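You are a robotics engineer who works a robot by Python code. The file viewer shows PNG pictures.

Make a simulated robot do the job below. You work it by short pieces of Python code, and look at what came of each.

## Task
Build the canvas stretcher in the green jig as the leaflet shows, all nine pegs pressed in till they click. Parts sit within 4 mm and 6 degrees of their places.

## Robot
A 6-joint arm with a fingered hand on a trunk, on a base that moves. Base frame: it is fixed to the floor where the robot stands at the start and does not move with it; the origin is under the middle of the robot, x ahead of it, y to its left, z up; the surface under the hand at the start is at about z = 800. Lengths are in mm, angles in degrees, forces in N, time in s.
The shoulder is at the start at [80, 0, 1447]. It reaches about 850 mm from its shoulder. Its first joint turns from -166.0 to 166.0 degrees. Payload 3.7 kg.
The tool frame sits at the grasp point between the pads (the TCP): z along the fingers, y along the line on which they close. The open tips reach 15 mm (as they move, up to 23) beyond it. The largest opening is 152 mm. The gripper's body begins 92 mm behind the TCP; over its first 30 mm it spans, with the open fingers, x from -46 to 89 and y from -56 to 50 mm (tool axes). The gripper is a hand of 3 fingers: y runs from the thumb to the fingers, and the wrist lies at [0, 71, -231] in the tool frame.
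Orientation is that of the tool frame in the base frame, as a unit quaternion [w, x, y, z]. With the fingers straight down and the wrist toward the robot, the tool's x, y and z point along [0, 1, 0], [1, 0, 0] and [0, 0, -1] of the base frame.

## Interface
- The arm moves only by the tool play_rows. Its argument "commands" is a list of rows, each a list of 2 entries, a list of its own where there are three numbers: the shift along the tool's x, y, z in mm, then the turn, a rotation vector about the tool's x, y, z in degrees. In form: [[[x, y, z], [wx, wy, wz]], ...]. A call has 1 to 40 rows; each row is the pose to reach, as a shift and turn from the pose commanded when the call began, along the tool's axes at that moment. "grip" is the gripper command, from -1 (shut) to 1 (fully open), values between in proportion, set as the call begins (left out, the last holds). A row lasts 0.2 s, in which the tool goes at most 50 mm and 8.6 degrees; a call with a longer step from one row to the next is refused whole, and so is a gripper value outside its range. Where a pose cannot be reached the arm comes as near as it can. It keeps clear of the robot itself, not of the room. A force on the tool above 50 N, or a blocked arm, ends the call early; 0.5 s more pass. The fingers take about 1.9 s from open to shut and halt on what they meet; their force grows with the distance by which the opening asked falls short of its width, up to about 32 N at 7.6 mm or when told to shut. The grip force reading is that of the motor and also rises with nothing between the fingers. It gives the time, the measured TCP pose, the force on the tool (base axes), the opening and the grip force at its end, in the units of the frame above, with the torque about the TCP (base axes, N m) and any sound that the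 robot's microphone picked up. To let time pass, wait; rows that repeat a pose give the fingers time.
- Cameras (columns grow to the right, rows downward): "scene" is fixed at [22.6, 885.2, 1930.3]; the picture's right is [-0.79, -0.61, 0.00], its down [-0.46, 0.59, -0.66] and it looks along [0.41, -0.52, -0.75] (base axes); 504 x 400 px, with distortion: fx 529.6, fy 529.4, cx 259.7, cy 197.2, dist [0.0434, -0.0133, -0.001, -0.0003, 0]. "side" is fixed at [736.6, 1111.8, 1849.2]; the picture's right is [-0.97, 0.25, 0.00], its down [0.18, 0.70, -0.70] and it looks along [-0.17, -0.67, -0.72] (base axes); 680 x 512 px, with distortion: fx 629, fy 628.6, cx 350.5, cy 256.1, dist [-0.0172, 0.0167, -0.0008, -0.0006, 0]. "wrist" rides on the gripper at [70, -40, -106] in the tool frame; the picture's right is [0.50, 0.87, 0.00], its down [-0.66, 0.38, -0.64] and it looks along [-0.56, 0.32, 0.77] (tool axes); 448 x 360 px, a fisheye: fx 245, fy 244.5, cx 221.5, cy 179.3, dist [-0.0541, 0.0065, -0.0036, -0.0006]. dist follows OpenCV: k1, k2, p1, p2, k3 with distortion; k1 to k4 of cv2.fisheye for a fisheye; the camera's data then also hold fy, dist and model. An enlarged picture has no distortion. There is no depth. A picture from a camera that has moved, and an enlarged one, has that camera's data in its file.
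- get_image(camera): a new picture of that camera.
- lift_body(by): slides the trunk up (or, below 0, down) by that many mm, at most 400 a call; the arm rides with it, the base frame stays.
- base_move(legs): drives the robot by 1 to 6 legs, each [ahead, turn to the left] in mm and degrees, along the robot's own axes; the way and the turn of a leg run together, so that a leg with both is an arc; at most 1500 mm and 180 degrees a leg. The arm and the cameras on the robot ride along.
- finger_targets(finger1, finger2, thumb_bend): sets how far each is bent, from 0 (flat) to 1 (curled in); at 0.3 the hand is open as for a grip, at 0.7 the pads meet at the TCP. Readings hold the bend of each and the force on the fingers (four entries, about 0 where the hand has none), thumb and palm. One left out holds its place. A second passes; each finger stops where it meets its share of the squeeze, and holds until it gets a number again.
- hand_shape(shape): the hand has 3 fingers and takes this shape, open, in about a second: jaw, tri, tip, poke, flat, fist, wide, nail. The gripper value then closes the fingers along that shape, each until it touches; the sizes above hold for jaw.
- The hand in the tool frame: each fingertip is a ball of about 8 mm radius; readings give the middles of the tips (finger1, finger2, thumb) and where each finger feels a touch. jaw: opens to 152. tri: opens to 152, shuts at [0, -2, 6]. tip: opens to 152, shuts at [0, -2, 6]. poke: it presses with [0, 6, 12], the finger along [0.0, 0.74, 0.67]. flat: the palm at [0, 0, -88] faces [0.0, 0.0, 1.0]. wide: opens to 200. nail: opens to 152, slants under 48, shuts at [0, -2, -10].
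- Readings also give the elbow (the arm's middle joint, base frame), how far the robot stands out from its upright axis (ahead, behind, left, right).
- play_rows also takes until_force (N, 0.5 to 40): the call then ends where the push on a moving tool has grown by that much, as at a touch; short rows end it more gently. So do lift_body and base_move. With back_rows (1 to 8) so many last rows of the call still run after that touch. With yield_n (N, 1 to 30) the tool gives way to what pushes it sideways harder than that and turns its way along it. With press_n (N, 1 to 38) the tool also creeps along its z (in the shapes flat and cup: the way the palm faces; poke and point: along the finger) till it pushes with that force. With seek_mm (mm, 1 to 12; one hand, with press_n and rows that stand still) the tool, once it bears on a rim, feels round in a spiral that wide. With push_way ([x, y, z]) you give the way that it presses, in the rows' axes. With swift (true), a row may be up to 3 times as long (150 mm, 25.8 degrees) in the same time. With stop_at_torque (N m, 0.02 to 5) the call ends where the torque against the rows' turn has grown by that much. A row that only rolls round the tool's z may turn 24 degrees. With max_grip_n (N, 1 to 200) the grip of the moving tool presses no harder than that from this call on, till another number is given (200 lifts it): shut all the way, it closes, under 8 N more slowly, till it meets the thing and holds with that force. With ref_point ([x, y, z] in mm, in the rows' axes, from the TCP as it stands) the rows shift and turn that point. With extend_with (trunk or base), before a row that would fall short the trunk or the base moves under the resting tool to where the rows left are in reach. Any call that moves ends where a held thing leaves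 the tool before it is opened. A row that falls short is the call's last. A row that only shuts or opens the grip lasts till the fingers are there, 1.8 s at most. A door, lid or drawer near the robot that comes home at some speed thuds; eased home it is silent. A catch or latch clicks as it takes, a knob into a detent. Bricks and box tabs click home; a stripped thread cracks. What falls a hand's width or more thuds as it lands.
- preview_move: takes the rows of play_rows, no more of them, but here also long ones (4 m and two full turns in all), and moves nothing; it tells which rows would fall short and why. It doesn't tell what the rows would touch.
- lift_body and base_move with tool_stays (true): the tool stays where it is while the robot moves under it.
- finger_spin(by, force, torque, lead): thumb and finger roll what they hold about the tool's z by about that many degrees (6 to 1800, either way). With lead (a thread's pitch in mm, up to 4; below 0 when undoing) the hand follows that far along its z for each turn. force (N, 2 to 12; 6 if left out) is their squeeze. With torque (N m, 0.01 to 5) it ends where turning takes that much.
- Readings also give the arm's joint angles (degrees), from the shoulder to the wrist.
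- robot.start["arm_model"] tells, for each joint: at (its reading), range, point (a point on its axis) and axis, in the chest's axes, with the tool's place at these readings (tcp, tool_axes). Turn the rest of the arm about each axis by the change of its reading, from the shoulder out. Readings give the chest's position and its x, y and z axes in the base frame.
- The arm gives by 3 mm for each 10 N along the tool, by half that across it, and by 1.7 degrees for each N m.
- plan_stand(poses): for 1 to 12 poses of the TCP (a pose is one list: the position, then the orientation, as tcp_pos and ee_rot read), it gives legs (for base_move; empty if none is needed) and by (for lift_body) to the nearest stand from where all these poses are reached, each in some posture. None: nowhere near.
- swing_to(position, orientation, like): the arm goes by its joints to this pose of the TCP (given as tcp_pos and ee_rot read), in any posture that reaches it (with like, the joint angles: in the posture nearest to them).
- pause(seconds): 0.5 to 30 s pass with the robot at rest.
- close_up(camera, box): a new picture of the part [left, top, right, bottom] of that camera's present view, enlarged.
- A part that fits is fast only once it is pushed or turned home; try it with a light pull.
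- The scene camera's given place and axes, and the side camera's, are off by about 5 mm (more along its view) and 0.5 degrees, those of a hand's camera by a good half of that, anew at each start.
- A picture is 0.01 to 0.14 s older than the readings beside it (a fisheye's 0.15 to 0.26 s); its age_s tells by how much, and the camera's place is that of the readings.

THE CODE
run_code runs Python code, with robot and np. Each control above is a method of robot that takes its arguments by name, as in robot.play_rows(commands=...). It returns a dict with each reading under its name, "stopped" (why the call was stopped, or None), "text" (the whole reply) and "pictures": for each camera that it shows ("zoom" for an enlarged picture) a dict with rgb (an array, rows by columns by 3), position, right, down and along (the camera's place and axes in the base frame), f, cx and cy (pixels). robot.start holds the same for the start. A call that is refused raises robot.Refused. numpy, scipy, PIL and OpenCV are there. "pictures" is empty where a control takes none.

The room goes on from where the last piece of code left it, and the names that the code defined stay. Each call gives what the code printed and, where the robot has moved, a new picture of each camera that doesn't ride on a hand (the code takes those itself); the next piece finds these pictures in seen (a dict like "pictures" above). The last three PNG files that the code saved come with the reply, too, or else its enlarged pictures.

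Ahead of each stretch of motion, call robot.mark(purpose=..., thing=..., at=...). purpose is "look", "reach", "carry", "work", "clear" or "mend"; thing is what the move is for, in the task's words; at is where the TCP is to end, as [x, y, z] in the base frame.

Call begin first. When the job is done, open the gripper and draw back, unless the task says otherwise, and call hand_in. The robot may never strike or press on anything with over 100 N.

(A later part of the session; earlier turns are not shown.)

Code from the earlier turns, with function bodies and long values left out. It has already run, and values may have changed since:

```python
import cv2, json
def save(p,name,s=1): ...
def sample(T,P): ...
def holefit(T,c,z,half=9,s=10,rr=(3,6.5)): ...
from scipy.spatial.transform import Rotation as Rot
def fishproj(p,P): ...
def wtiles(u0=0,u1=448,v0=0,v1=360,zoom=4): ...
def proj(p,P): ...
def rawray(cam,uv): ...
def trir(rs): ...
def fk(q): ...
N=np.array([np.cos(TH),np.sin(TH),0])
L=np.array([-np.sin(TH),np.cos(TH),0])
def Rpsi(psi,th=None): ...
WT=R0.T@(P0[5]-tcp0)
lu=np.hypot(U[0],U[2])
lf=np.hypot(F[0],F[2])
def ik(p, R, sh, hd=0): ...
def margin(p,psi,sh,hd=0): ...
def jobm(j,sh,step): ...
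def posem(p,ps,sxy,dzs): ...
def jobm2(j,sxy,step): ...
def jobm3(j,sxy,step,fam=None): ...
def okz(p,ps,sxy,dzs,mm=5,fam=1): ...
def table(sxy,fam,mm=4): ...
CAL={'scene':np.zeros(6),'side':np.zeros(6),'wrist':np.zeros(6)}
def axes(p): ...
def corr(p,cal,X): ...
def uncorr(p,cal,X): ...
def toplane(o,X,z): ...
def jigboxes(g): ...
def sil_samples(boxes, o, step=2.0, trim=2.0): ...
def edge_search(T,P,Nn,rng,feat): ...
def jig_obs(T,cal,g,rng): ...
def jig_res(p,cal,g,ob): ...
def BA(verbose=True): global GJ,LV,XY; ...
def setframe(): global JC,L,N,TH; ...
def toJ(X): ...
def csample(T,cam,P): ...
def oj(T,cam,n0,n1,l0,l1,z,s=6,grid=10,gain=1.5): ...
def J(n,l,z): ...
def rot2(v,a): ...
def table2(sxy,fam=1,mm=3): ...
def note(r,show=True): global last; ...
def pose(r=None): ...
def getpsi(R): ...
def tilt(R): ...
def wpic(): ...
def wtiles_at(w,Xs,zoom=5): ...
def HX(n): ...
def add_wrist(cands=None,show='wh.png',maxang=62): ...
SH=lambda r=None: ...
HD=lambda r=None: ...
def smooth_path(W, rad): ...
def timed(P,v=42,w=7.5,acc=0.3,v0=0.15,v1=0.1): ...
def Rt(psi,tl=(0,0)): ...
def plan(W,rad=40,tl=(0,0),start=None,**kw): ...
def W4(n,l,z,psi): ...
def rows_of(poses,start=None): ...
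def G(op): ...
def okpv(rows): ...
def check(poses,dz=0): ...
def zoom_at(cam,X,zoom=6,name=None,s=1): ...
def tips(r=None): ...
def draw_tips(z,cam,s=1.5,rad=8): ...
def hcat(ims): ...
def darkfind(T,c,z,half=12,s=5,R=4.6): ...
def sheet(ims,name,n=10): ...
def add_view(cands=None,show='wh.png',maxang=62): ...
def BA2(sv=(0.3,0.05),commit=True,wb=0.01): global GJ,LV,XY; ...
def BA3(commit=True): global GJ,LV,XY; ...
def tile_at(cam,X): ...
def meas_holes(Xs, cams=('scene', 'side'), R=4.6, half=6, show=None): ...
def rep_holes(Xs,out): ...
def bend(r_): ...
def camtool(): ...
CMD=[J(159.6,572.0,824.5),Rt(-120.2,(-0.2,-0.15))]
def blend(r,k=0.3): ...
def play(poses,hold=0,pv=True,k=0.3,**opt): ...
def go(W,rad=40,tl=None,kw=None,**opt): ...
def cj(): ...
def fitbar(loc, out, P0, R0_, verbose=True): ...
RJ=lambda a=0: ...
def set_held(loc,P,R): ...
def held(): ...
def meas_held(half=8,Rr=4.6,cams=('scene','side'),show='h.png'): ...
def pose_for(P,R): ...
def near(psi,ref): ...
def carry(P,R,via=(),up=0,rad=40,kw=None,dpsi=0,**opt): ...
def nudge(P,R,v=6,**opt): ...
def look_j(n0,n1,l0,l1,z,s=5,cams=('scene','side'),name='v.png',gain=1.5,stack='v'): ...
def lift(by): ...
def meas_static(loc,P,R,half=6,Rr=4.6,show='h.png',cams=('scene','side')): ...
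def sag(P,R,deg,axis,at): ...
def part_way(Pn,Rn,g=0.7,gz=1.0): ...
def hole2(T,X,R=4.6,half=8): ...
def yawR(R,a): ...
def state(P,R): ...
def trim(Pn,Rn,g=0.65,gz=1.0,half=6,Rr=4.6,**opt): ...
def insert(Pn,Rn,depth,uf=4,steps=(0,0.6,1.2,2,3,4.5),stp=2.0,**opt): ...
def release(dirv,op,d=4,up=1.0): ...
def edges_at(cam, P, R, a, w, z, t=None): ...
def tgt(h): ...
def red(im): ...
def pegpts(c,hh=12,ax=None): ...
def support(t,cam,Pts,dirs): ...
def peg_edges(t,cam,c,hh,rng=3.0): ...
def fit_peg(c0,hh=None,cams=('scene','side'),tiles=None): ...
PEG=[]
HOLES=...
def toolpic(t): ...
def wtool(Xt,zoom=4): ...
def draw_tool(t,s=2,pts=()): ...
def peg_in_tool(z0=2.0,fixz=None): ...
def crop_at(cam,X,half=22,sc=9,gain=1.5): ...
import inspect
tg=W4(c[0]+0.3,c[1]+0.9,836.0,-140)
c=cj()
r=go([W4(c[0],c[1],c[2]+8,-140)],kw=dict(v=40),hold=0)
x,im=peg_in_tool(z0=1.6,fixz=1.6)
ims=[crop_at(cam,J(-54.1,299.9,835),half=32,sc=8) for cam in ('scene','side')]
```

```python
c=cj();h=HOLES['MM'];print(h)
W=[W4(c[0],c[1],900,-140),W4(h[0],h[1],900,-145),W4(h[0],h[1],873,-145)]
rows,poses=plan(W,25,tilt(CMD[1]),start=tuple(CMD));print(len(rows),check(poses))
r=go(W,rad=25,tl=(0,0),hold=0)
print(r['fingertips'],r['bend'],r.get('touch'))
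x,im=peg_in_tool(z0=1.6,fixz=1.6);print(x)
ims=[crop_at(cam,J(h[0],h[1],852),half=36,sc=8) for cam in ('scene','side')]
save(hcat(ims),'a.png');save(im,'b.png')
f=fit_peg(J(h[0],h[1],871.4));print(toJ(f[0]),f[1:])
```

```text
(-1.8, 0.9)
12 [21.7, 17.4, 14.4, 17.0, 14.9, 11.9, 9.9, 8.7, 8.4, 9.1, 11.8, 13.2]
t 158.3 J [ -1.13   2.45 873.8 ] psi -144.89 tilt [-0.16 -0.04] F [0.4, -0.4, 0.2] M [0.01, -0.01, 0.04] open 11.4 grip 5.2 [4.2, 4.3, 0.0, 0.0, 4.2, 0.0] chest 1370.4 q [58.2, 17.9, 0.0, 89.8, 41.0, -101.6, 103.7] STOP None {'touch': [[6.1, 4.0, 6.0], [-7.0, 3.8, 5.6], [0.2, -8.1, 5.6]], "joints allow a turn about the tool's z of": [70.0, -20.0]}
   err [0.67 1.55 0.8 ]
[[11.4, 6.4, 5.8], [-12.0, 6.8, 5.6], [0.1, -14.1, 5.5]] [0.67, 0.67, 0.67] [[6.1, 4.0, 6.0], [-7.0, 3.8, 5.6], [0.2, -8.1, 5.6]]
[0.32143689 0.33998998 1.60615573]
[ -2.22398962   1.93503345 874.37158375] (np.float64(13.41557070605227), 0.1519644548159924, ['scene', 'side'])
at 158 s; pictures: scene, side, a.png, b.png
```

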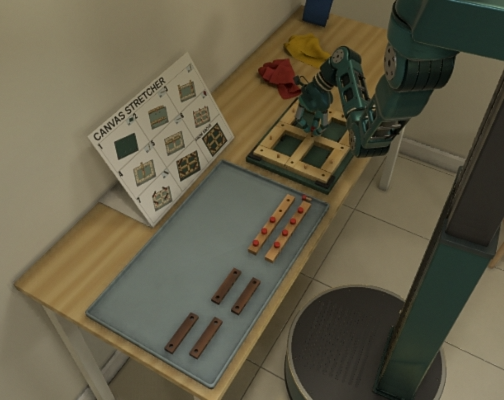

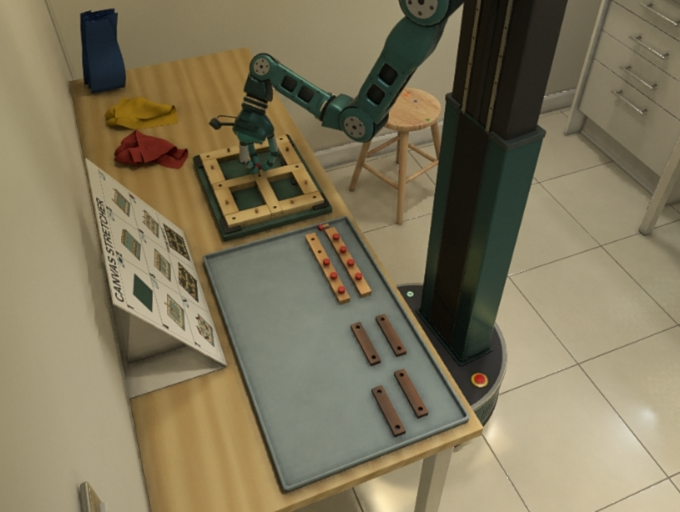

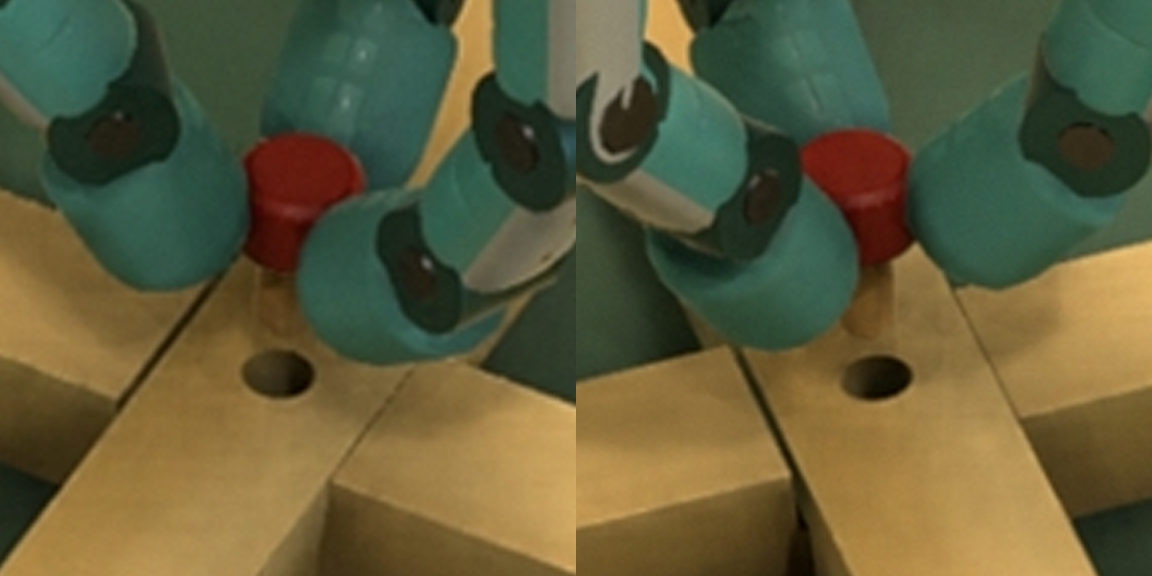

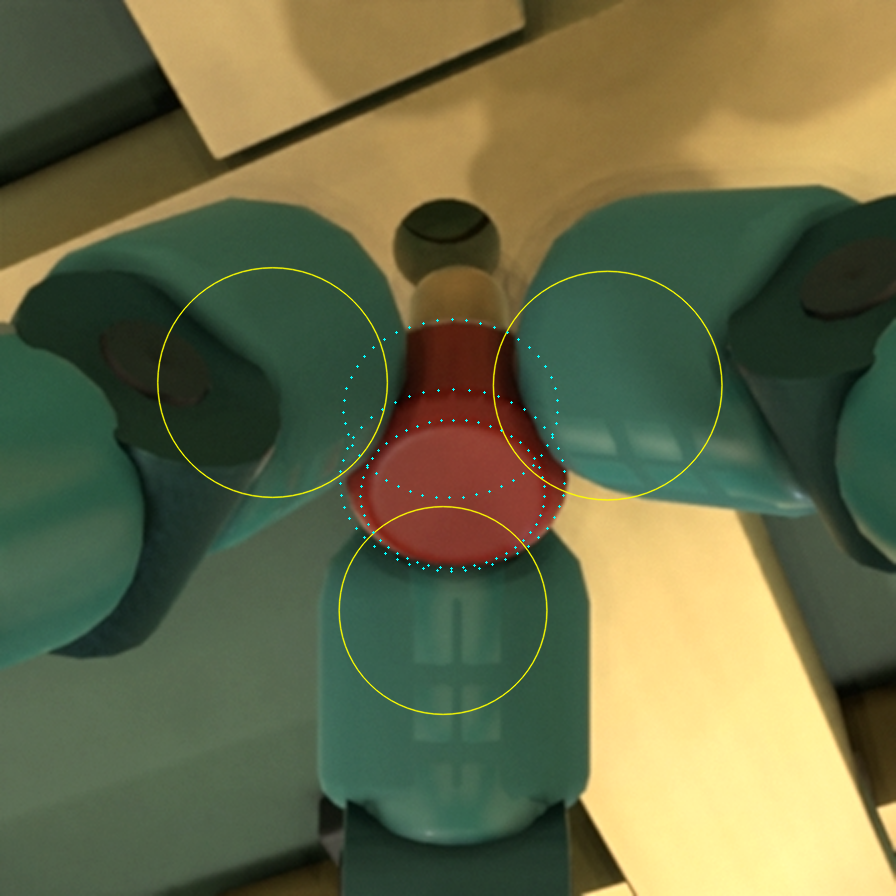

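```python
def ring(c,r,n=40):
    a=np.linspace(0,2*np.pi,n,endpoint=False);return c+r*np.c_[np.cos(a),np.sin(a),0*a]
def crop_ov(cam,X,pts,half=22,sc=12,gain=1.8):
    z=zoom_at(cam,X);Xn=corr(z,CAL[cam],np.atleast_2d(X));u,v=proj(z,Xn)[0];k=z['f']/((Xn[0]-z['position'])@z['along']);n=int(2*half*sc)
    g=(np.arange(n)-(n-1)/2)/sc*k;gx,gy=np.meshgrid(u+g,v+g)
    im=np.clip(cv2.remap(z['rgb'],np.float32(gx),np.float32(gy),cv2.INTER_CUBIC)*gain,0,255).astype(np.uint8)
    if len(pts):
        for a,b in (proj(z,corr(z,CAL[cam],np.array(pts)))-[u,v])*sc/k+(n-1)/2: cv2.circle(im,(int(round(a)),int(round(b))),1,(0,255,255),-1)
    return im
def pegmodel(c):
    return np.vstack([ring(c,6.5),ring(c-[0,0,1.5],8),ring(c-[0,0,12],8),ring(c-[0,0,25],4,16),ring(c-[0,0,29],2,8)])
h=(-1.76,0.8)
pts=np.vstack([pegmodel(J(h[0],h[1],873)),ring(J(h[0],h[1],837.7),4.6,24)])
save(hcat([crop_ov(cam,J(h[0],h[1],855),pts,half=24) for cam in ('scene','side')]),'a.png')
```

```text
at 158 s; pictures: a.png
```

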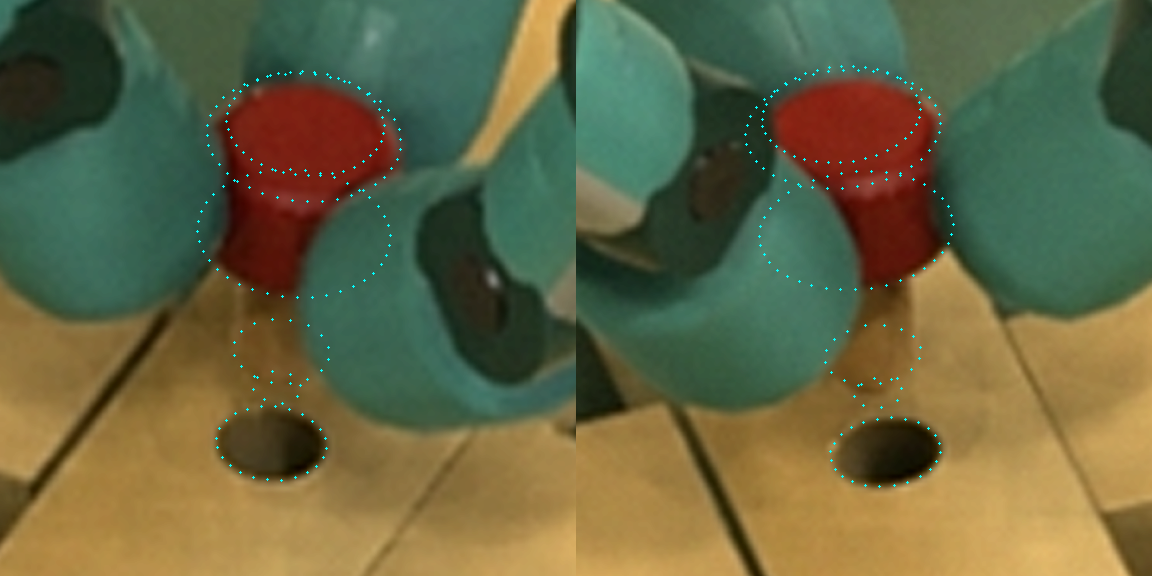

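```python
c=cj();print(c)
r=go([W4(c[0]-0.1,c[1]+0.3,855.7,-145)],kw=dict(v=25),hold=1,until_force=5)
print(r['fingertips'],r['bend'],r.get('touch'))
h=(-1.76,0.8)
pts=np.vstack([pegmodel(J(h[0],h[1],pose()[0][2]-1.2))[:80]])
save(hcat([crop_ov(cam,J(h[0],h[1],848),pts,half=24) for cam in ('scene','side')]),'a.png')
```

```text
[  -1.60010035    1.36470173  873.24       -144.96593202]
t 159.6 J [-3.500e-01  2.240e+00  8.566e+02] psi -145.14 tilt [-0.02 -0.26] F [-0.7, 0.8, 3.6] M [0.0, 0.0, -0.02] open 12.3 grip 5.1 [4.6, 4.8, 0.1, 0.1, 5.0, 0.0] chest 1370.4 q [58.2, 17.5, 0.0, 86.9, 40.6, -99.0, 101.5] STOP None {'touch': [[6.6, 4.8, 5.3], [-7.3, 4.3, 6.5], [0.2, -8.3, 5.2]], "joints allow a turn about the tool's z of": [70.0, -30.0]}
   err [1.35 0.58 0.9 ]
[[11.4, 6.4, 5.8], [-12.0, 6.8, 5.6], [0.1, -14.1, 5.5]] [0.67, 0.67, 0.67] [[6.6, 4.8, 5.3], [-7.3, 4.3, 6.5], [0.2, -8.3, 5.2]]
at 160 s; pictures: scene, side, a.png
```

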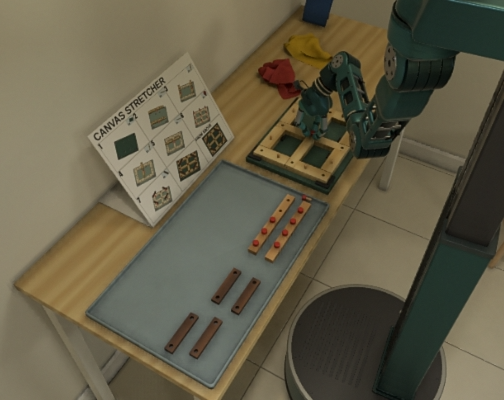

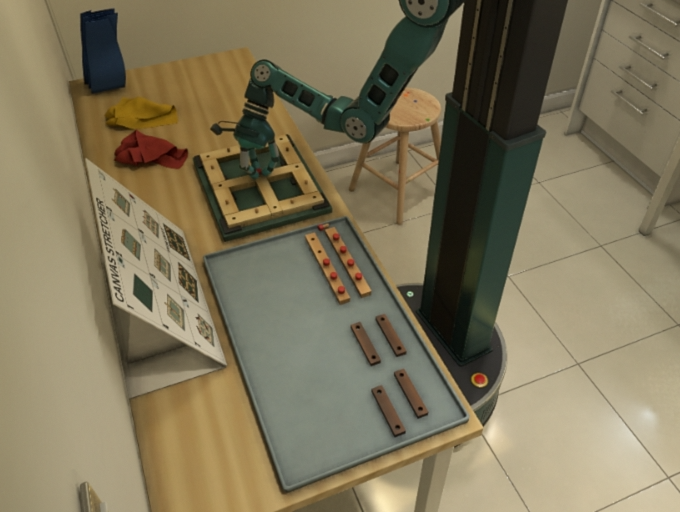

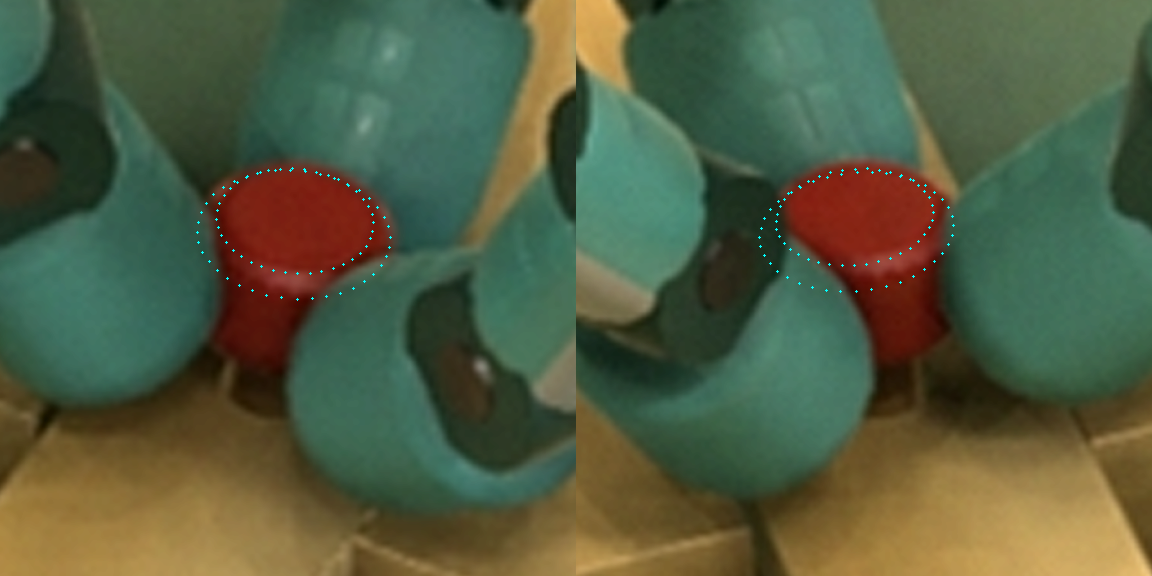

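```python
c=cj();print(c)
robot.mark(purpose='reach',thing='head of red peg 2',at=J(c[0],c[1],877).round(1).tolist())
r=go([W4(c[0],c[1],c[2]+0.5,-145)],kw=dict(v=25),hold=0,grip=G(22),max_grip_n=200)
print(r['fingertips'],r['bend'],r.get('touch'))
f=fit_peg(J(h[0],h[1],855));print(toJ(f[0]),f[1:])
r=go([W4(c[0]-0.3,c[1]-0.5,877,-145)],kw=dict(v=60),hold=0)
f=fit_peg(J(h[0],h[1],855));print(toJ(f[0]),f[1:])
pts=np.vstack([pegmodel(f[0])[:120]])
save(hcat([crop_ov(cam,J(h[0],h[1],852),pts,half=24) for cam in ('scene','side')]),'a.png')
```

```text
[  -1.70010035    1.66470173  855.7        -145.        ]
t 160.7 J [ -1.84   3.15 856.6 ] psi -145.14 tilt [-0.06 -0.1 ] F [-0.3, -0.6, -0.1] M [0.01, 0.01, 0.03] open 20.9 grip 0.0 [0.0, 0.0, 0.0, 0.1, 0.0, 0.0] chest 1370.4 q [58.2, 17.4, 0.0, 86.9, 40.5, -98.9, 101.5] STOP None {"joints allow a turn about the tool's z of": [70.0, -30.0]}
   err [-0.14  1.49  0.4 ]
[[16.1, 9.2, 5.9], [-15.9, 7.8, 6.0], [-0.4, -18.7, 6.1]] [0.64, 0.65, 0.64] None
[ -2.20176609   1.4552547  856.73087505] (np.float64(11.330325899455827), 0.12686076418943815, ['scene', 'side'])
t 161.5 J [ -1.63   1.81 877.6 ] psi -145.14 tilt [-0.12 -0.2 ] F [0.3, -0.8, 0.4] M [0.01, 0.02, -0.02] open 21.3 grip 0.1 [0.1, 0.0, 0.0, 0.0, 0.0, 0.0] chest 1370.4 q [58.4, 18.1, 0.0, 90.7, 41.1, -102.3, 104.4] STOP None {"joints allow a turn about the tool's z of": [70.0, -20.0]}
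   err [0.37 0.65 0.6 ]
[ -2.16241435   1.53541777 856.57714897] (np.float64(11.148670228090133), 0.08739330962350766, ['scene', 'side'])
at 162 s; pictures: scene, side, a.png
```

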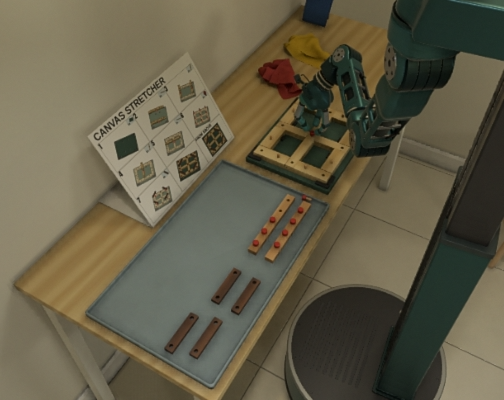

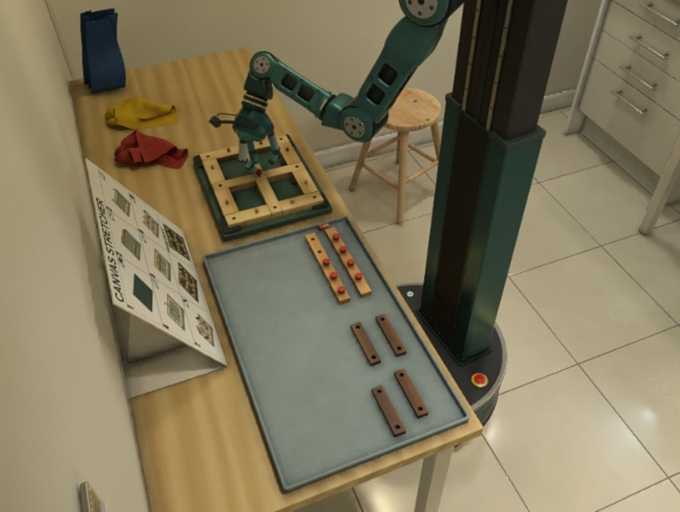

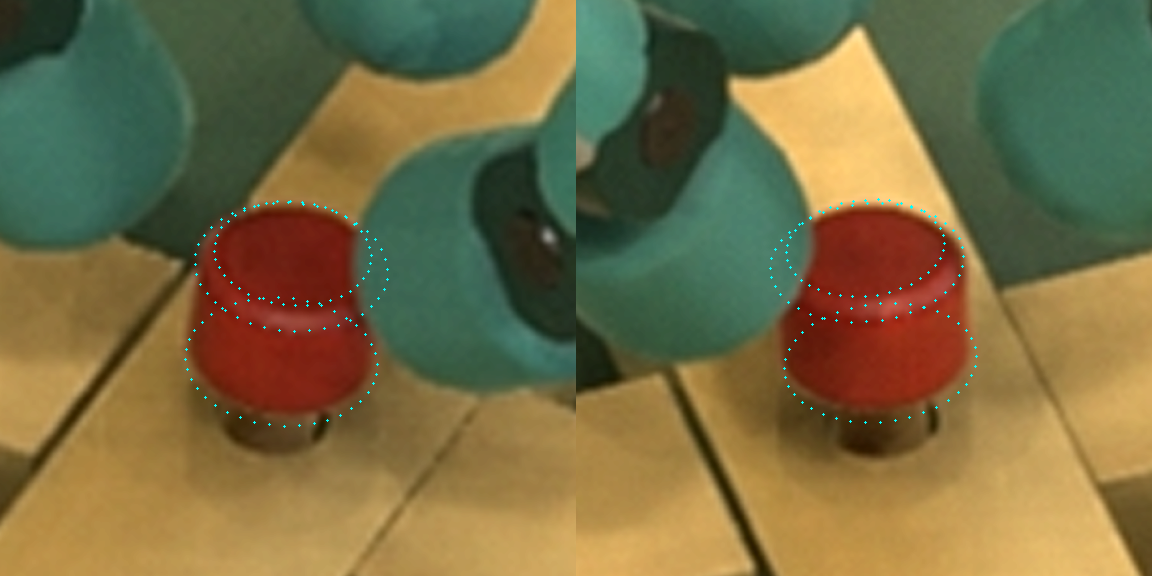

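```python
c=cj();print(c)
robot.mark(purpose='work',thing='red peg 2',at=J(h[0],h[1],865).round(1).tolist())
r=go([W4(c[0]-0.2,c[1]-0.3,875.5,-145)],kw=dict(v=20),hold=1,grip=-1)
print(r['fingertips'],r['bend'],r.get('touch'))
x,im=peg_in_tool(z0=19,fixz=19);print(x)
save(im,'b.png')
save(hcat([crop_ov(cam,J(h[0],h[1],858),[],half=24) for cam in ('scene','side')]),'a.png')
```

```text
[  -1.8877524     1.35836933  877.18       -145.04269894]
t 162.4 J [-1.260e+00  4.000e-02  8.762e+02] psi -145.14 tilt [-0.12 -0.2 ] F [-0.5, -0.5, 0.0] M [-0.01, -0.01, 0.01] open 0.0 grip 3.1 [0.1, 0.0, 0.1, 0.0, 0.0, 0.0] chest 1370.4 q [58.5, 18.1, 0.0, 90.4, 41.1, -102.3, 104.1] STOP None {"joints allow a turn about the tool's z of": [70.0, -20.0]}
   err [ 0.82 -1.01  0.7 ]
[[7.9, 3.7, 6.8], [-7.6, 3.8, 6.8], [0.0, -9.4, 6.0]] [0.69, 0.69, 0.7] None
[ 0.61270176 -1.82673455 19.00202792]
at 162 s; pictures: scene, side, b.png, a.png
```

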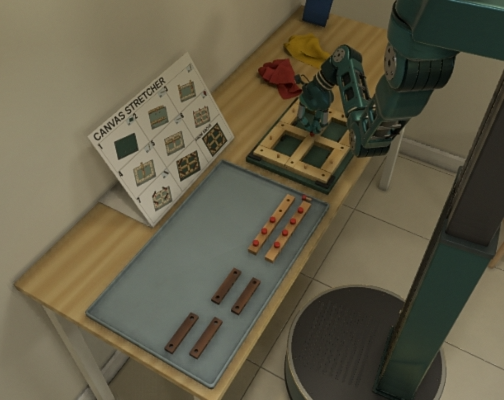

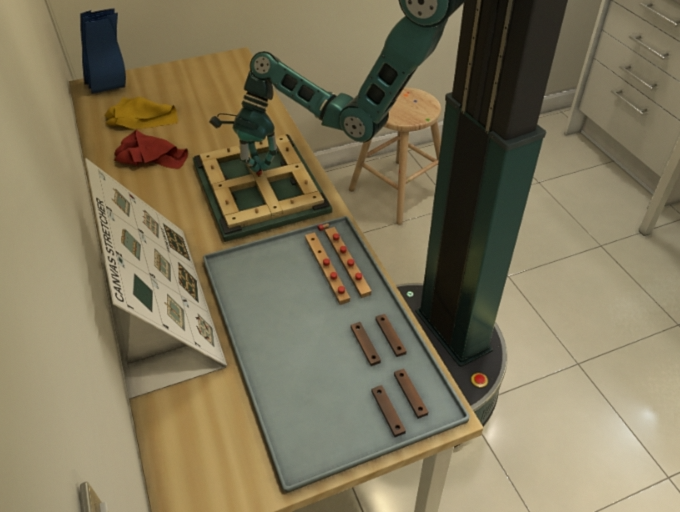

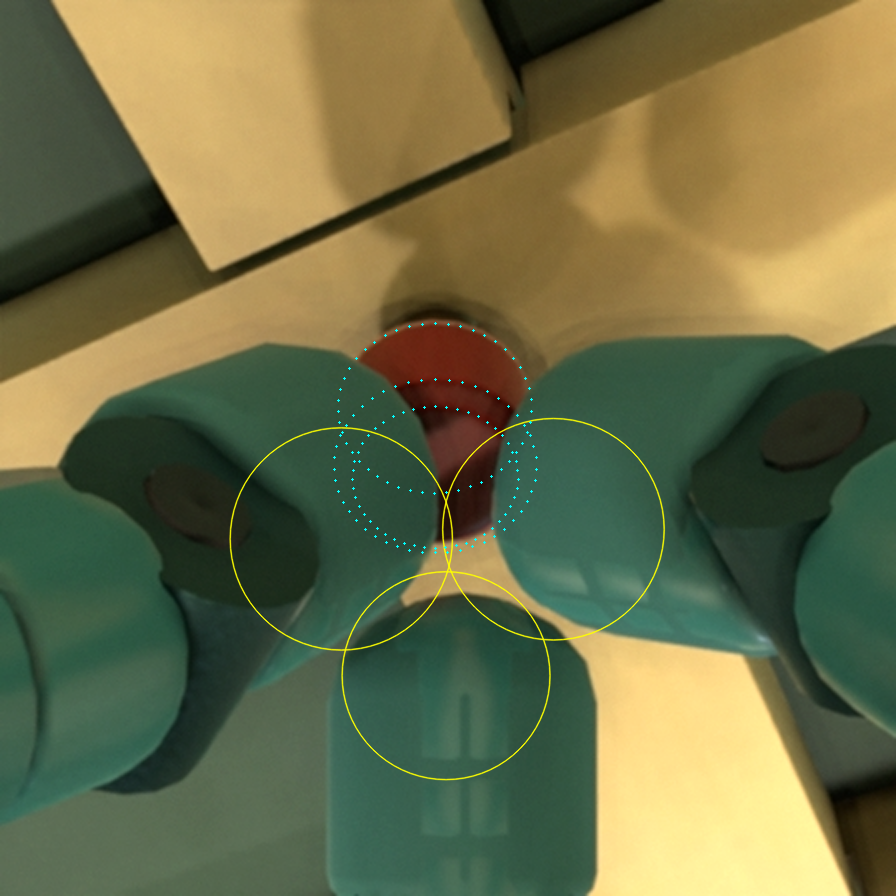

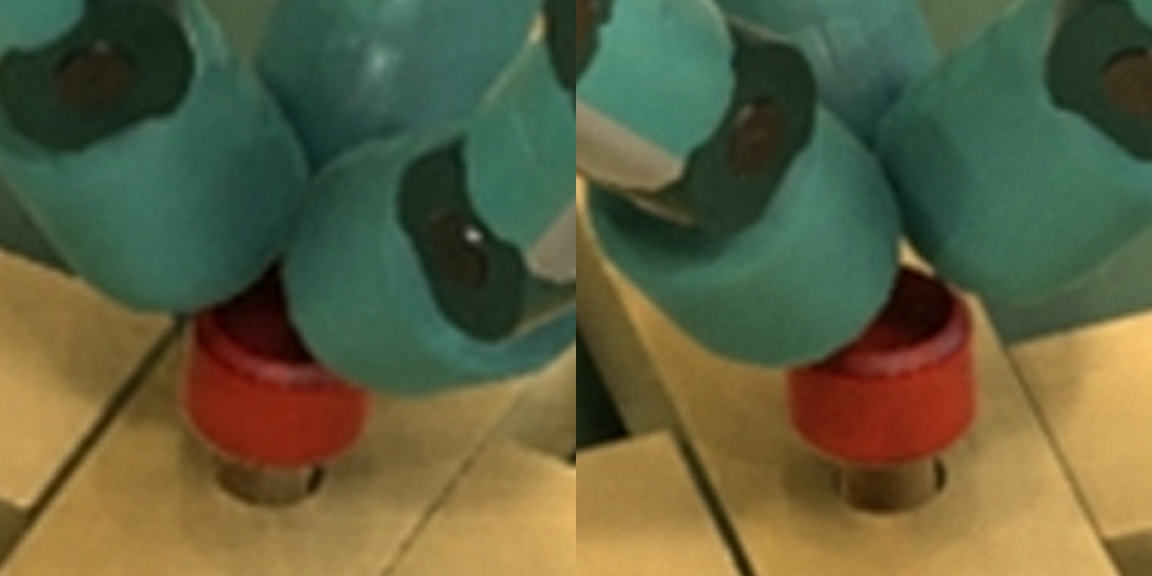

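```python
c=cj();print(c)
r=go([W4(c[0]+0.1,c[1]+0.6,856,-145)],kw=dict(v=15),hold=1,until_force=25)
print(r['text'])
x,im=peg_in_tool(z0=13,fixz=13);print(x)
save(im,'b.png')
pts=np.vstack([pegmodel(J(h[0],h[1],849.7))[:120]])
save(hcat([crop_ov(cam,J(h[0],h[1],850),pts,half=24) for cam in ('scene','side')]),'a.png')
```

```text
[-1.84051922e+00  7.54117539e-01  8.75710000e+02 -1.45042699e+02]
t 164.0 J [-3.300e-01 -4.900e-01  8.643e+02] psi -144.99 tilt [-0.2  -0.55] F [-0.4, -0.2, 16.3] M [0.05, 0.04, 0.03] open 0.0 grip 21.0 [0.1, 0.0, 0.0, 0.0, 0.0, 0.0] chest 1372.0 q [58.5, 17.8, 0.0, 87.7, 40.9, -99.8, 101.9] STOP None {"joints allow a turn about the tool's z of": [70.0, -30.0], 'heard': 'snap'}
   err [ 1.41 -1.84  8.3 ]
time: 164.0
tcp_pos: [640.6, -185.0, 864.3]
ee_rot: [-0.001, 0.917, -0.4, 0.005]
contact_force: [-0.4, -0.2, 16.3]
moment: [0.05, 0.04, 0.03]
opening: 0.0
finger_force: 21.0
shape: jaw
bend: [0.7, 0.71, 0.7]
finger forces: [0.1, 0.0, 0.0, 0.0, 0.0, 0.0]
fingertips: [[6.6, 3.7, 7.4], [-4.6, 3.1, 5.4], [0.2, -6.3, 6.0]]
joint angles: [58.5, 17.8, 0.0, 87.7, 40.9, -99.8, 101.9]
elbow: [400.0, -49.3, 1059.7]
joints allow a turn about the tool's z of: [70.0, -30.0]
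trunk travel left (down, up): [-732.0, 108.0]
robot x, y, heading: [223.8, 26.9, 14.0]
stands out: [446.0, 268.0, 304.0, 398.0]
chest position: [223.1, 28.8, 1372.0]
chest axes: [[0.97, 0.2432, 0.0013], [-0.2432, 0.97, -0.0011], [-0.0015, 0.0008, 1.0]]
heard: snap
None
at 164 s; pictures: scene, side, b.png, a.png
```

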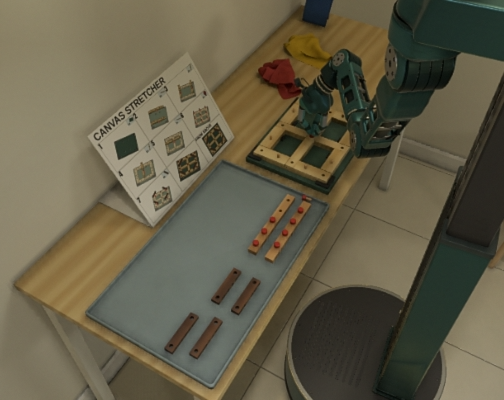

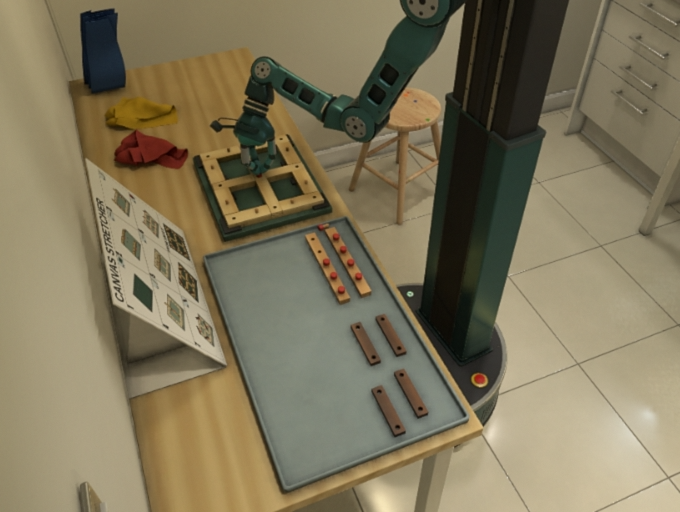

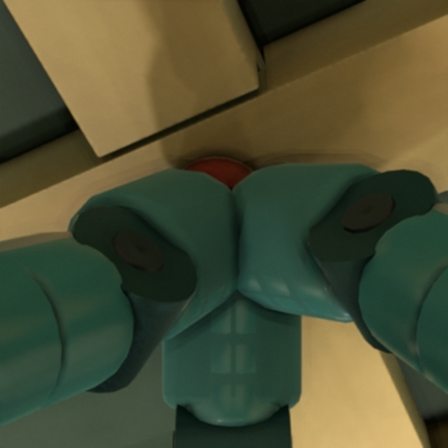

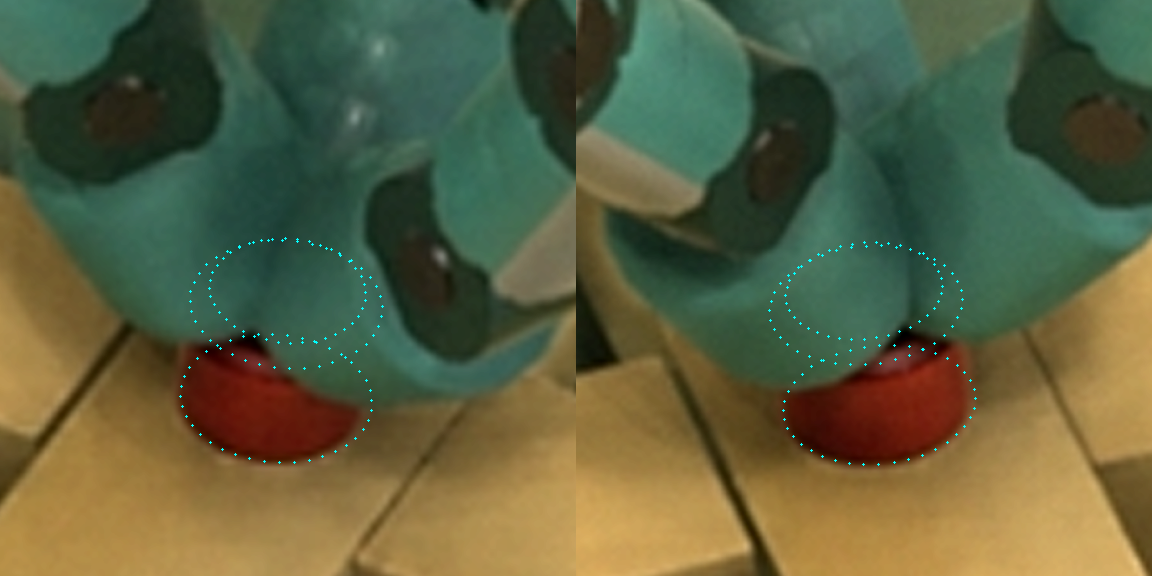

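```python
c=cj();print(c)
robot.mark(purpose='clear',thing='red peg 2',at=J(c[0],c[1],880).round(1).tolist())
r=go([W4(c[0],c[1],880,-145)],kw=dict(v=100),hold=0)
f=fit_peg(J(h[0],h[1],849.7),hh=10.5);print(toJ(f[0]),f[1:])
print(robot.start['arm_model'])
look_j(-150,-20,170,300,813.4,s=5,name='c.png',stack='h')
```

```text
[  -1.74051922    1.35411754  856.         -145.        ]
t 165.0 J [ -2.06   1.57 879.6 ] psi -145.14 tilt [-0.1   0.06] F [0.8, -0.1, 0.0] M [-0.03, -0.01, -0.02] open 0.0 grip 30.1 [0.1, 0.0, 0.1, 0.0, 0.1, 0.0] chest 1371.3 q [58.5, 18.0, 0.0, 91.2, 41.2, -102.9, 104.6] STOP None {"joints allow a turn about the tool's z of": [70.0, -20.0]}
   err [-0.32  0.21 -0.4 ]
[ -1.47976211   1.39841522 848.4064974 ] (np.float64(12.0), 0.08697591308322947, ['scene', 'side'])
{'at': [14.33, 48.89, 0.0, 27.52, -10.12, -115.17, -15.41], 'range': [[-164.0, 164.0], [-66.0, 124.0], [0.0, 0.0], [2.0, 147.0], [-164.0, 164.0], [-115.0, 55.0], [-172.0, 172.0]], 'point': [[79.9, 0.1, 98.3], [79.9, 0.1, 0.1], [154.7, -19.0, -67.3], [351.4, -69.3, -197.9], [422.3, -87.4, -251.7], [589.9, -130.2, -293.5], [544.9, -130.2, -347.1]], 'axis': [[0.0, 0.0, -1.0], [-0.2475, -0.9689, 0.0], [0.0, 0.0, 0.0], [-0.2475, -0.9689, 0.0], [0.9417, -0.2406, -0.235], [-0.2036, -0.964, 0.1708], [-0.6427, 0.0, -0.7661]], 'slides': [False, False, False, False, False, False, False], 'tcp': [519.2, -130.2, -524.1], 'tool_axes': [[0.0, 1.0, 0.0], [1.0, 0.0, 0.0001], [0.0001, 0.0, -1.0]]}
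at 165 s; pictures: scene, side, c.png
```

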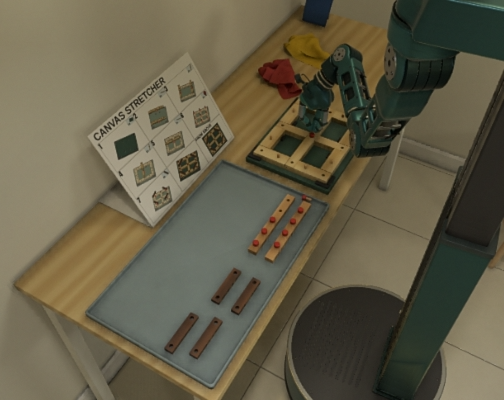

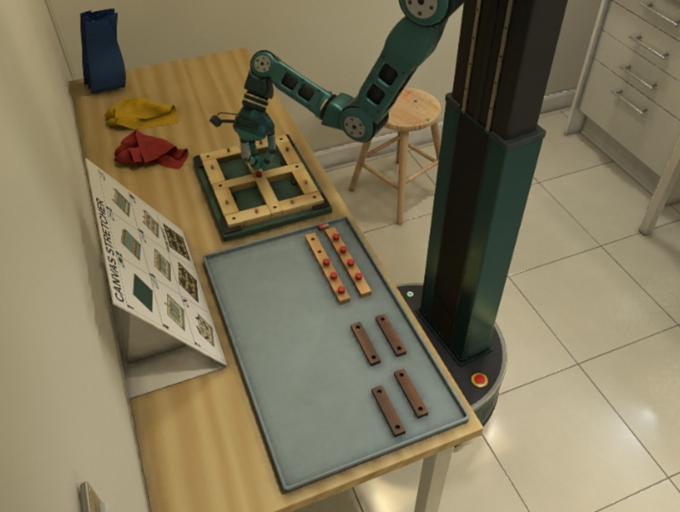

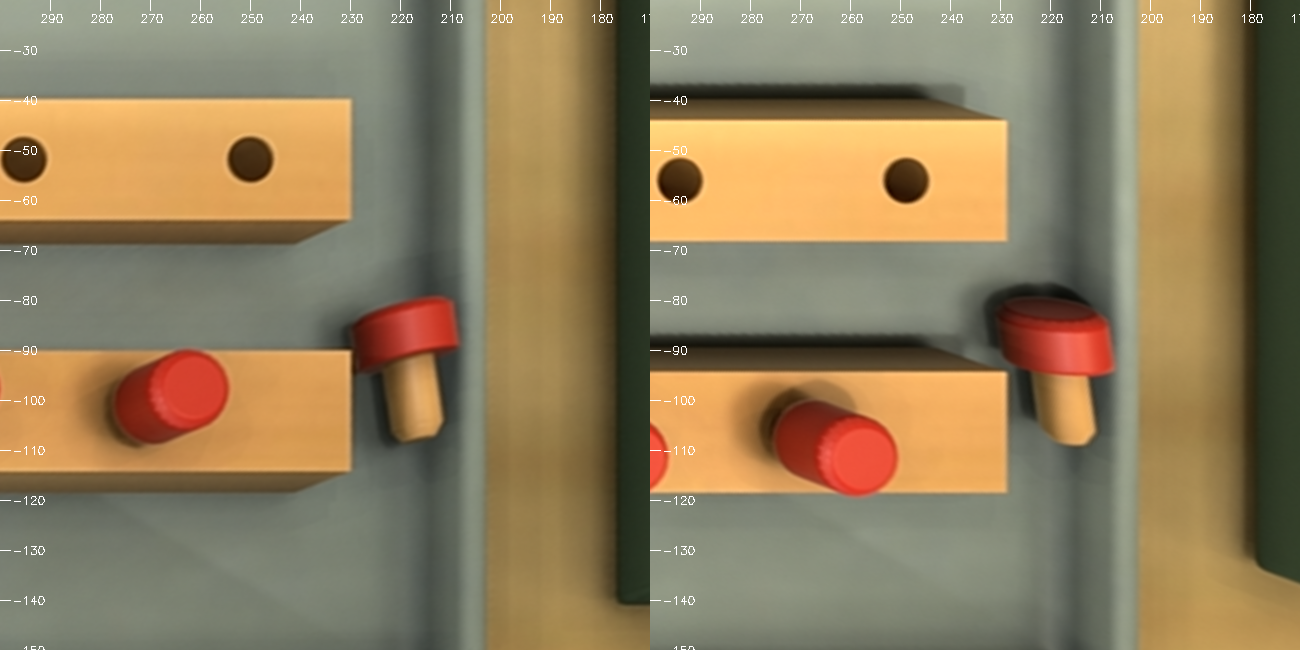

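```python
def eJ(a): a=np.radians(a);return np.cos(a)*N+np.sin(a)*L
def Rtilt(psi,g,beta): return Rot.from_rotvec(np.radians(beta)*np.cross([0,0,1.],eJ(psi+g))).as_matrix()@Rt(psi)
def marg(p,R,dz=0):
    q,d=ik(p,R,SH()+[0,0,dz],HD())
    if q is None: return -99,None
    return min((lu+lf-d)/2,q[1]+66,124-q[1],147-q[3],164-abs(q[4]),q[5]+115,-q[5]-8,172-abs(q[6])),q
print(WT,lu,lf)
spots=dict(HOLES);spots['rack1']=(-54.1,255);spots['rack5']=(-54.1,434.9)
for g in (0,-120):
  print('gap',g)
  for k,hh in spots.items():
    out=[]
    for phi in range(-360,0,20):
        psi=phi-g;ms=[marg(J(hh[0],hh[1],858),Rtilt(psi,g,b)) for b in (0,20,40,60,80)]
        m=ms[-1][0]
        if m>8: out.append('%d:%d(%d) q5 %d q6 %d q7 %d'%(phi,m,min(x[0] for x in ms),*ms[-1][1][4:]))
    print(k,' | '.join(out))
```

```text
[ 6.85046871e-03  7.07223500e+01 -2.30593526e+02] 343.12185585925573 264.0647511842207
gap 0
FL -220:10(10) q5 -143 q6 -83 q7 -30 | -180:11(11) q5 145 q6 -81 q7 29
FM 
FR 
ML -240:12(12) q5 -119 q6 -102 q7 -48 | -220:22(10) q5 -141 q6 -84 q7 -31 | -180:20(20) q5 127 q6 -94 q7 43
MM -240:15(13) q5 -145 q6 -80 q7 -28 | -200:13(13) q5 139 q6 -84 q7 33
MR 
NL -220:8(-1) q5 -117 q6 -106 q7 -41
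NM -260:20(20) q5 -127 q6 -94 q7 -43 | -220:20(9) q5 143 q6 -82 q7 30 | -200:13(13) q5 120 q6 -101 q7 48
NR -260:8(8) q5 -151 q6 -79 q7 -23
rack1 -180:16(-1) q5 126 q6 -98 q7 36
rack5 -160:25(8) q5 -135 q6 -89 q7 -34 | -140:13(1) q5 150 q6 -82 q7 23 | -120:11(11) q5 118 q6 -103 q7 48
gap -120
FL -260:11(11) q5 -67 q6 -51 q7 160 | -240:19(16) q5 -57 q6 -27 q7 139 | -220:8(5) q5 39 q6 -16 q7 28 | -200:43(-3) q5 66 q6 -51 q7 -14 | -180:34(-9) q5 64 q6 -80 q7 -28 | -160:15(-13) q5 58 q6 -99 q7 -42
FM -260:21(21) q5 -62 q6 -29 q7 145 | -220:32(7) q5 64 q6 -40 q7 -6 | -200:35(-99) q5 66 q6 -69 q7 -24 | -180:13(-99) q5 61 q6 -88 q7 -41
FR -240:16(-99) q5 62 q6 -24 q7 0 | -220:18(-99) q5 71 q6 -51 q7 -22
ML -260:9(9) q5 -66 q6 -56 q7 162 | -240:20(5) q5 -65 q6 -28 q7 149 | -220:16(-5) q5 68 q6 -24 q7 -6 | -200:42(-15) q5 66 q6 -72 q7 -27 | -180:16(-23) q5 59 q6 -98 q7 -37
MM -280:13(13) q5 -66 q6 -50 q7 158 | -260:17(12) q5 -55 q6 -25 q7 136 | -240:12(2) q5 52 q6 -20 q7 13 | -220:50(-6) q5 67 q6 -58 q7 -17 | -200:28(-14) q5 63 q6 -86 q7 -30 | -180:11(-18) q5 56 q6 -103 q7 -44
MR -280:20(20) q5 -63 q6 -28 q7 147 | -240:30(0) q5 64 q6 -38 q7 -6 | -220:31(-99) q5 67 q6 -67 q7 -24 | -200:8(-99) q5 62 q6 -85 q7 -42
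NL -340:9(-1) q5 -52 q6 -103 q7 -162 | -220:27(-15) q5 61 q6 -87 q7 -44
NM -280:14(12) q5 -66 q6 -45 q7 157 | -240:39(-9) q5 70 q6 -47 q7 -18 | -220:30(-18) q5 63 q6 -84 q7 -31 | -200:9(-25) q5 56 q6 -105 q7 -41
NR -300:14(14) q5 -67 q6 -44 q7 157 | -280:12(12) q5 -46 q6 -20 q7 125 | -260:16(6) q5 54 q6 -24 q7 10 | -240:49(0) q5 66 q6 -57 q7 -16 | -220:31(-5) q5 64 q6 -83 q7 -30 | -200:10(-8) q5 56 q6 -98 q7 -48
rack1 -200:12(-9) q5 89 q6 -20 q7 -27 | -180:17(-19) q5 57 q6 -97 q7 -45
rack5 -180:13(2) q5 -71 q6 -33 q7 158 | -160:23(-8) q5 76 q6 -31 q7 -18 | -140:31(-18) q5 63 q6 -83 q7 -34 | -120:8(-26) q5 56 q6 -106 q7 -42
at 165 s; pictures: none, as the robot has not moved
```

```python
PJ=[toJ(p) for p in PEG]
OFF=np.array([2.0,0.9])
def peg_off(ztop=834.4,show=None):
    p,R=pose();z=0.5*(p[2]+CMD[0][2]);z0=z-ztop
    t=wtool([0,0,z0+4]);F=cv2.GaussianBlur(red(t['rgb'].astype(np.float32)),(0,0),0.8);m=(F>-0.03).astype(np.uint8)
    cs,_=cv2.findContours(m,cv2.RETR_EXTERNAL,cv2.CHAIN_APPROX_NONE);cs=[k[:,0].astype(float) for k in cs if cv2.contourArea(k)>3000]
    X=corr(t,CAL['wrist'],np.array([[0,0,z0+4.]]));uc=proj(t,X)[0];sc=t['f']/((X[0]-t['position'])@t['along'])
    k=min(cs,key=lambda k:np.linalg.norm(k.mean(0)-uc));lo,hi=k.min(0),k.max(0)
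    d=((lo+hi)/2-uc)/sc-[0.77,-0.33];ca=t['along'][2]
    rt=np.array([0.5,0.866,0]);fw=np.array([-0.866,0.5,0])
    e=R@(rt*d[0]+fw*d[1]/ca);e=np.array([e@N,e@L])
    print('   peg size',((hi-lo+1)/sc).round(1),'d',d.round(2),'offset nl',e.round(2),'centred reading - ',(toJ(p)[:2]+e).round(2))
    if show: save(draw_tool(t,2),show)
    return e
def to_peg(i,psi,zt=890,op=25):
    c=cj();q=PJ[i][:2]+OFF;psi=near(psi,c[3])
    robot.mark(purpose='reach',thing='red peg %d'%(i+1),at=J(q[0],q[1],836).round(1).tolist())
    W=[W4(c[0],c[1],zt,c[3]),W4(q[0],q[1],zt,psi),W4(q[0],q[1],852,psi)]
    if c[2]>=zt-14: W=W[1:]
    rows,poses=plan(W,30,(0,0),start=tuple(CMD));print(len(rows),check(poses))
    return go(W,rad=30,tl=(0,0),grip=G(op))
r=to_peg(2,-135)
e=peg_off(show='b.png')
```

```text
12 [11.7, 11.2, 11.0, 11.6, 13.1, 15.5, 18.8, 18.4, 16.6, 17.4, 21.0, 22.9]
t 167.9 J [-52.5 346.4 849.9] psi -134.94 tilt [ 0.05 -0.15] F [0.2, -0.3, -0.4] M [-0.01, 0.01, -0.02] open 25.3 grip 0.0 [0.1, 0.0, 0.0, 0.0, 0.1, 0.0] chest 1370.8 q [0.3, -15.7, 0.0, 123.6, 24.8, -76.1, 141.7] STOP None {"joints allow a turn about the tool's z of": [20.0, -60.0]}
   err [-0.36  0.62 -2.1 ]
   peg size [16.  17.8] d [ 0.27 -1.79] offset nl [ 2.19 -0.87] centred reading -  [-50.3  345.53]
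at 168 s; pictures: scene, side, b.png
```

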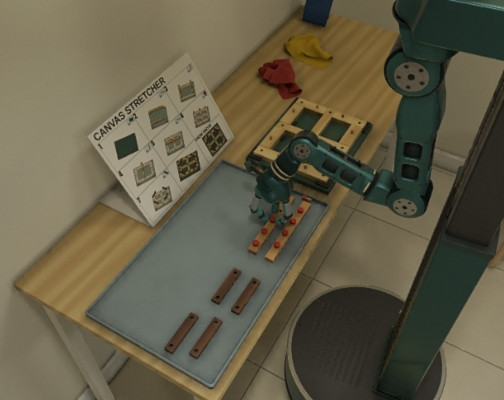

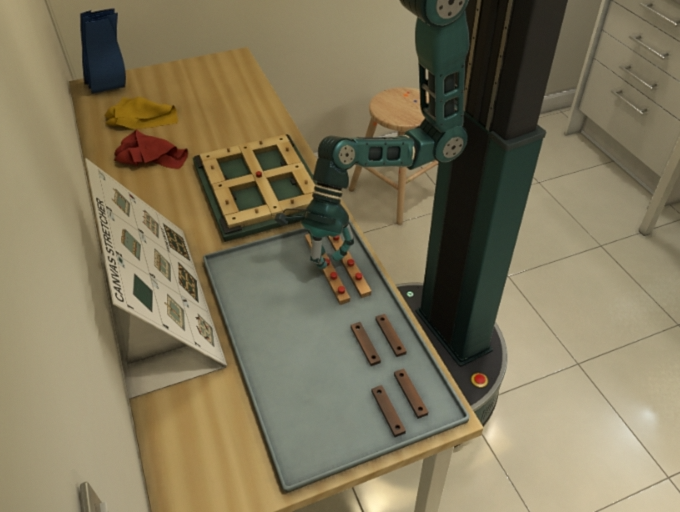

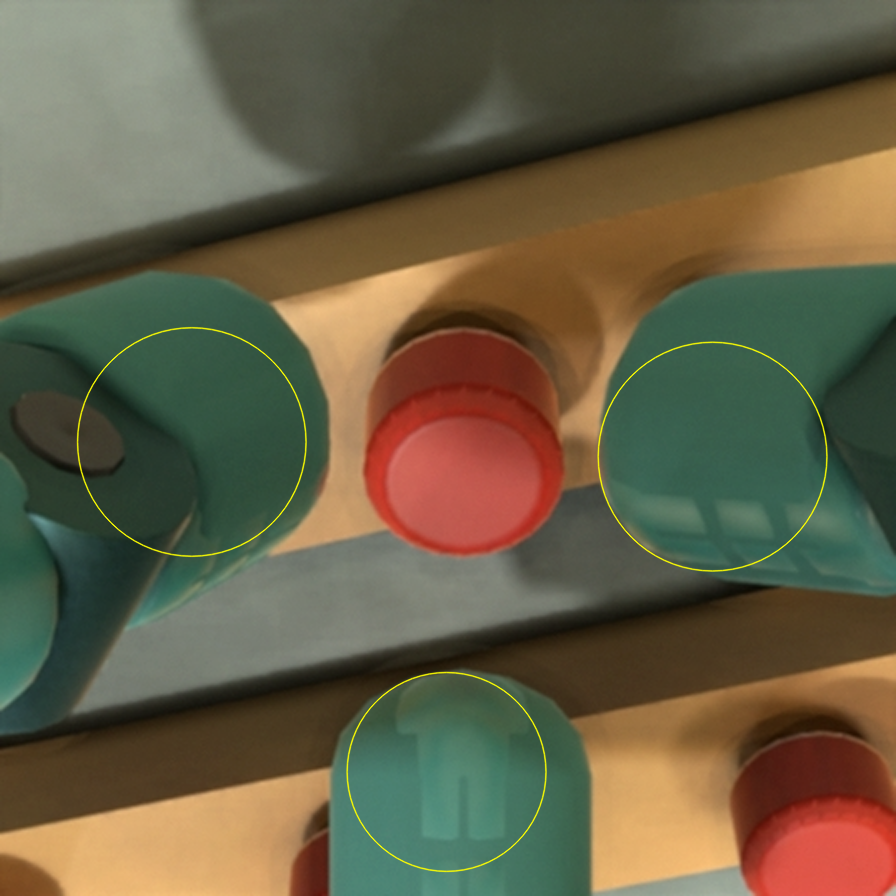

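```python
t=wtool([0,0,5.6]);X=corr(t,CAL['wrist'],np.array([[0,0,5.6]]));uc=proj(t,X)[0];sc=t['f']/((X[0]-t['position'])@t['along'])
uv=proj(t,corr(t,CAL['wrist'],pegpts(np.array([0.27,0.71,1.6]),10.5,np.array([0,0,-1.]))))
print(uc*2,uv.min(0)*2,uv.max(0)*2,sc*2)
D0=(np.array([458,445.5])/2-0.25-uc)/sc;print(D0)
src=inspect.getsource(peg_off).replace('[0.77,-0.33]','D0');exec(src)
e=peg_off()
```

```text
[445.18840746 463.93100344] [343.7828735  322.12656489] [568.42191235 572.99238389] 13.849957168569228
[ 0.8889264  -1.36686368]
   peg size [15.9 17.9] d [ 0.07 -0.84] offset nl [ 1.04 -0.35] centred reading -  [-51.46 346.05]
at 168 s; pictures: 1111_zoom.png, 1113_zoom.png
```

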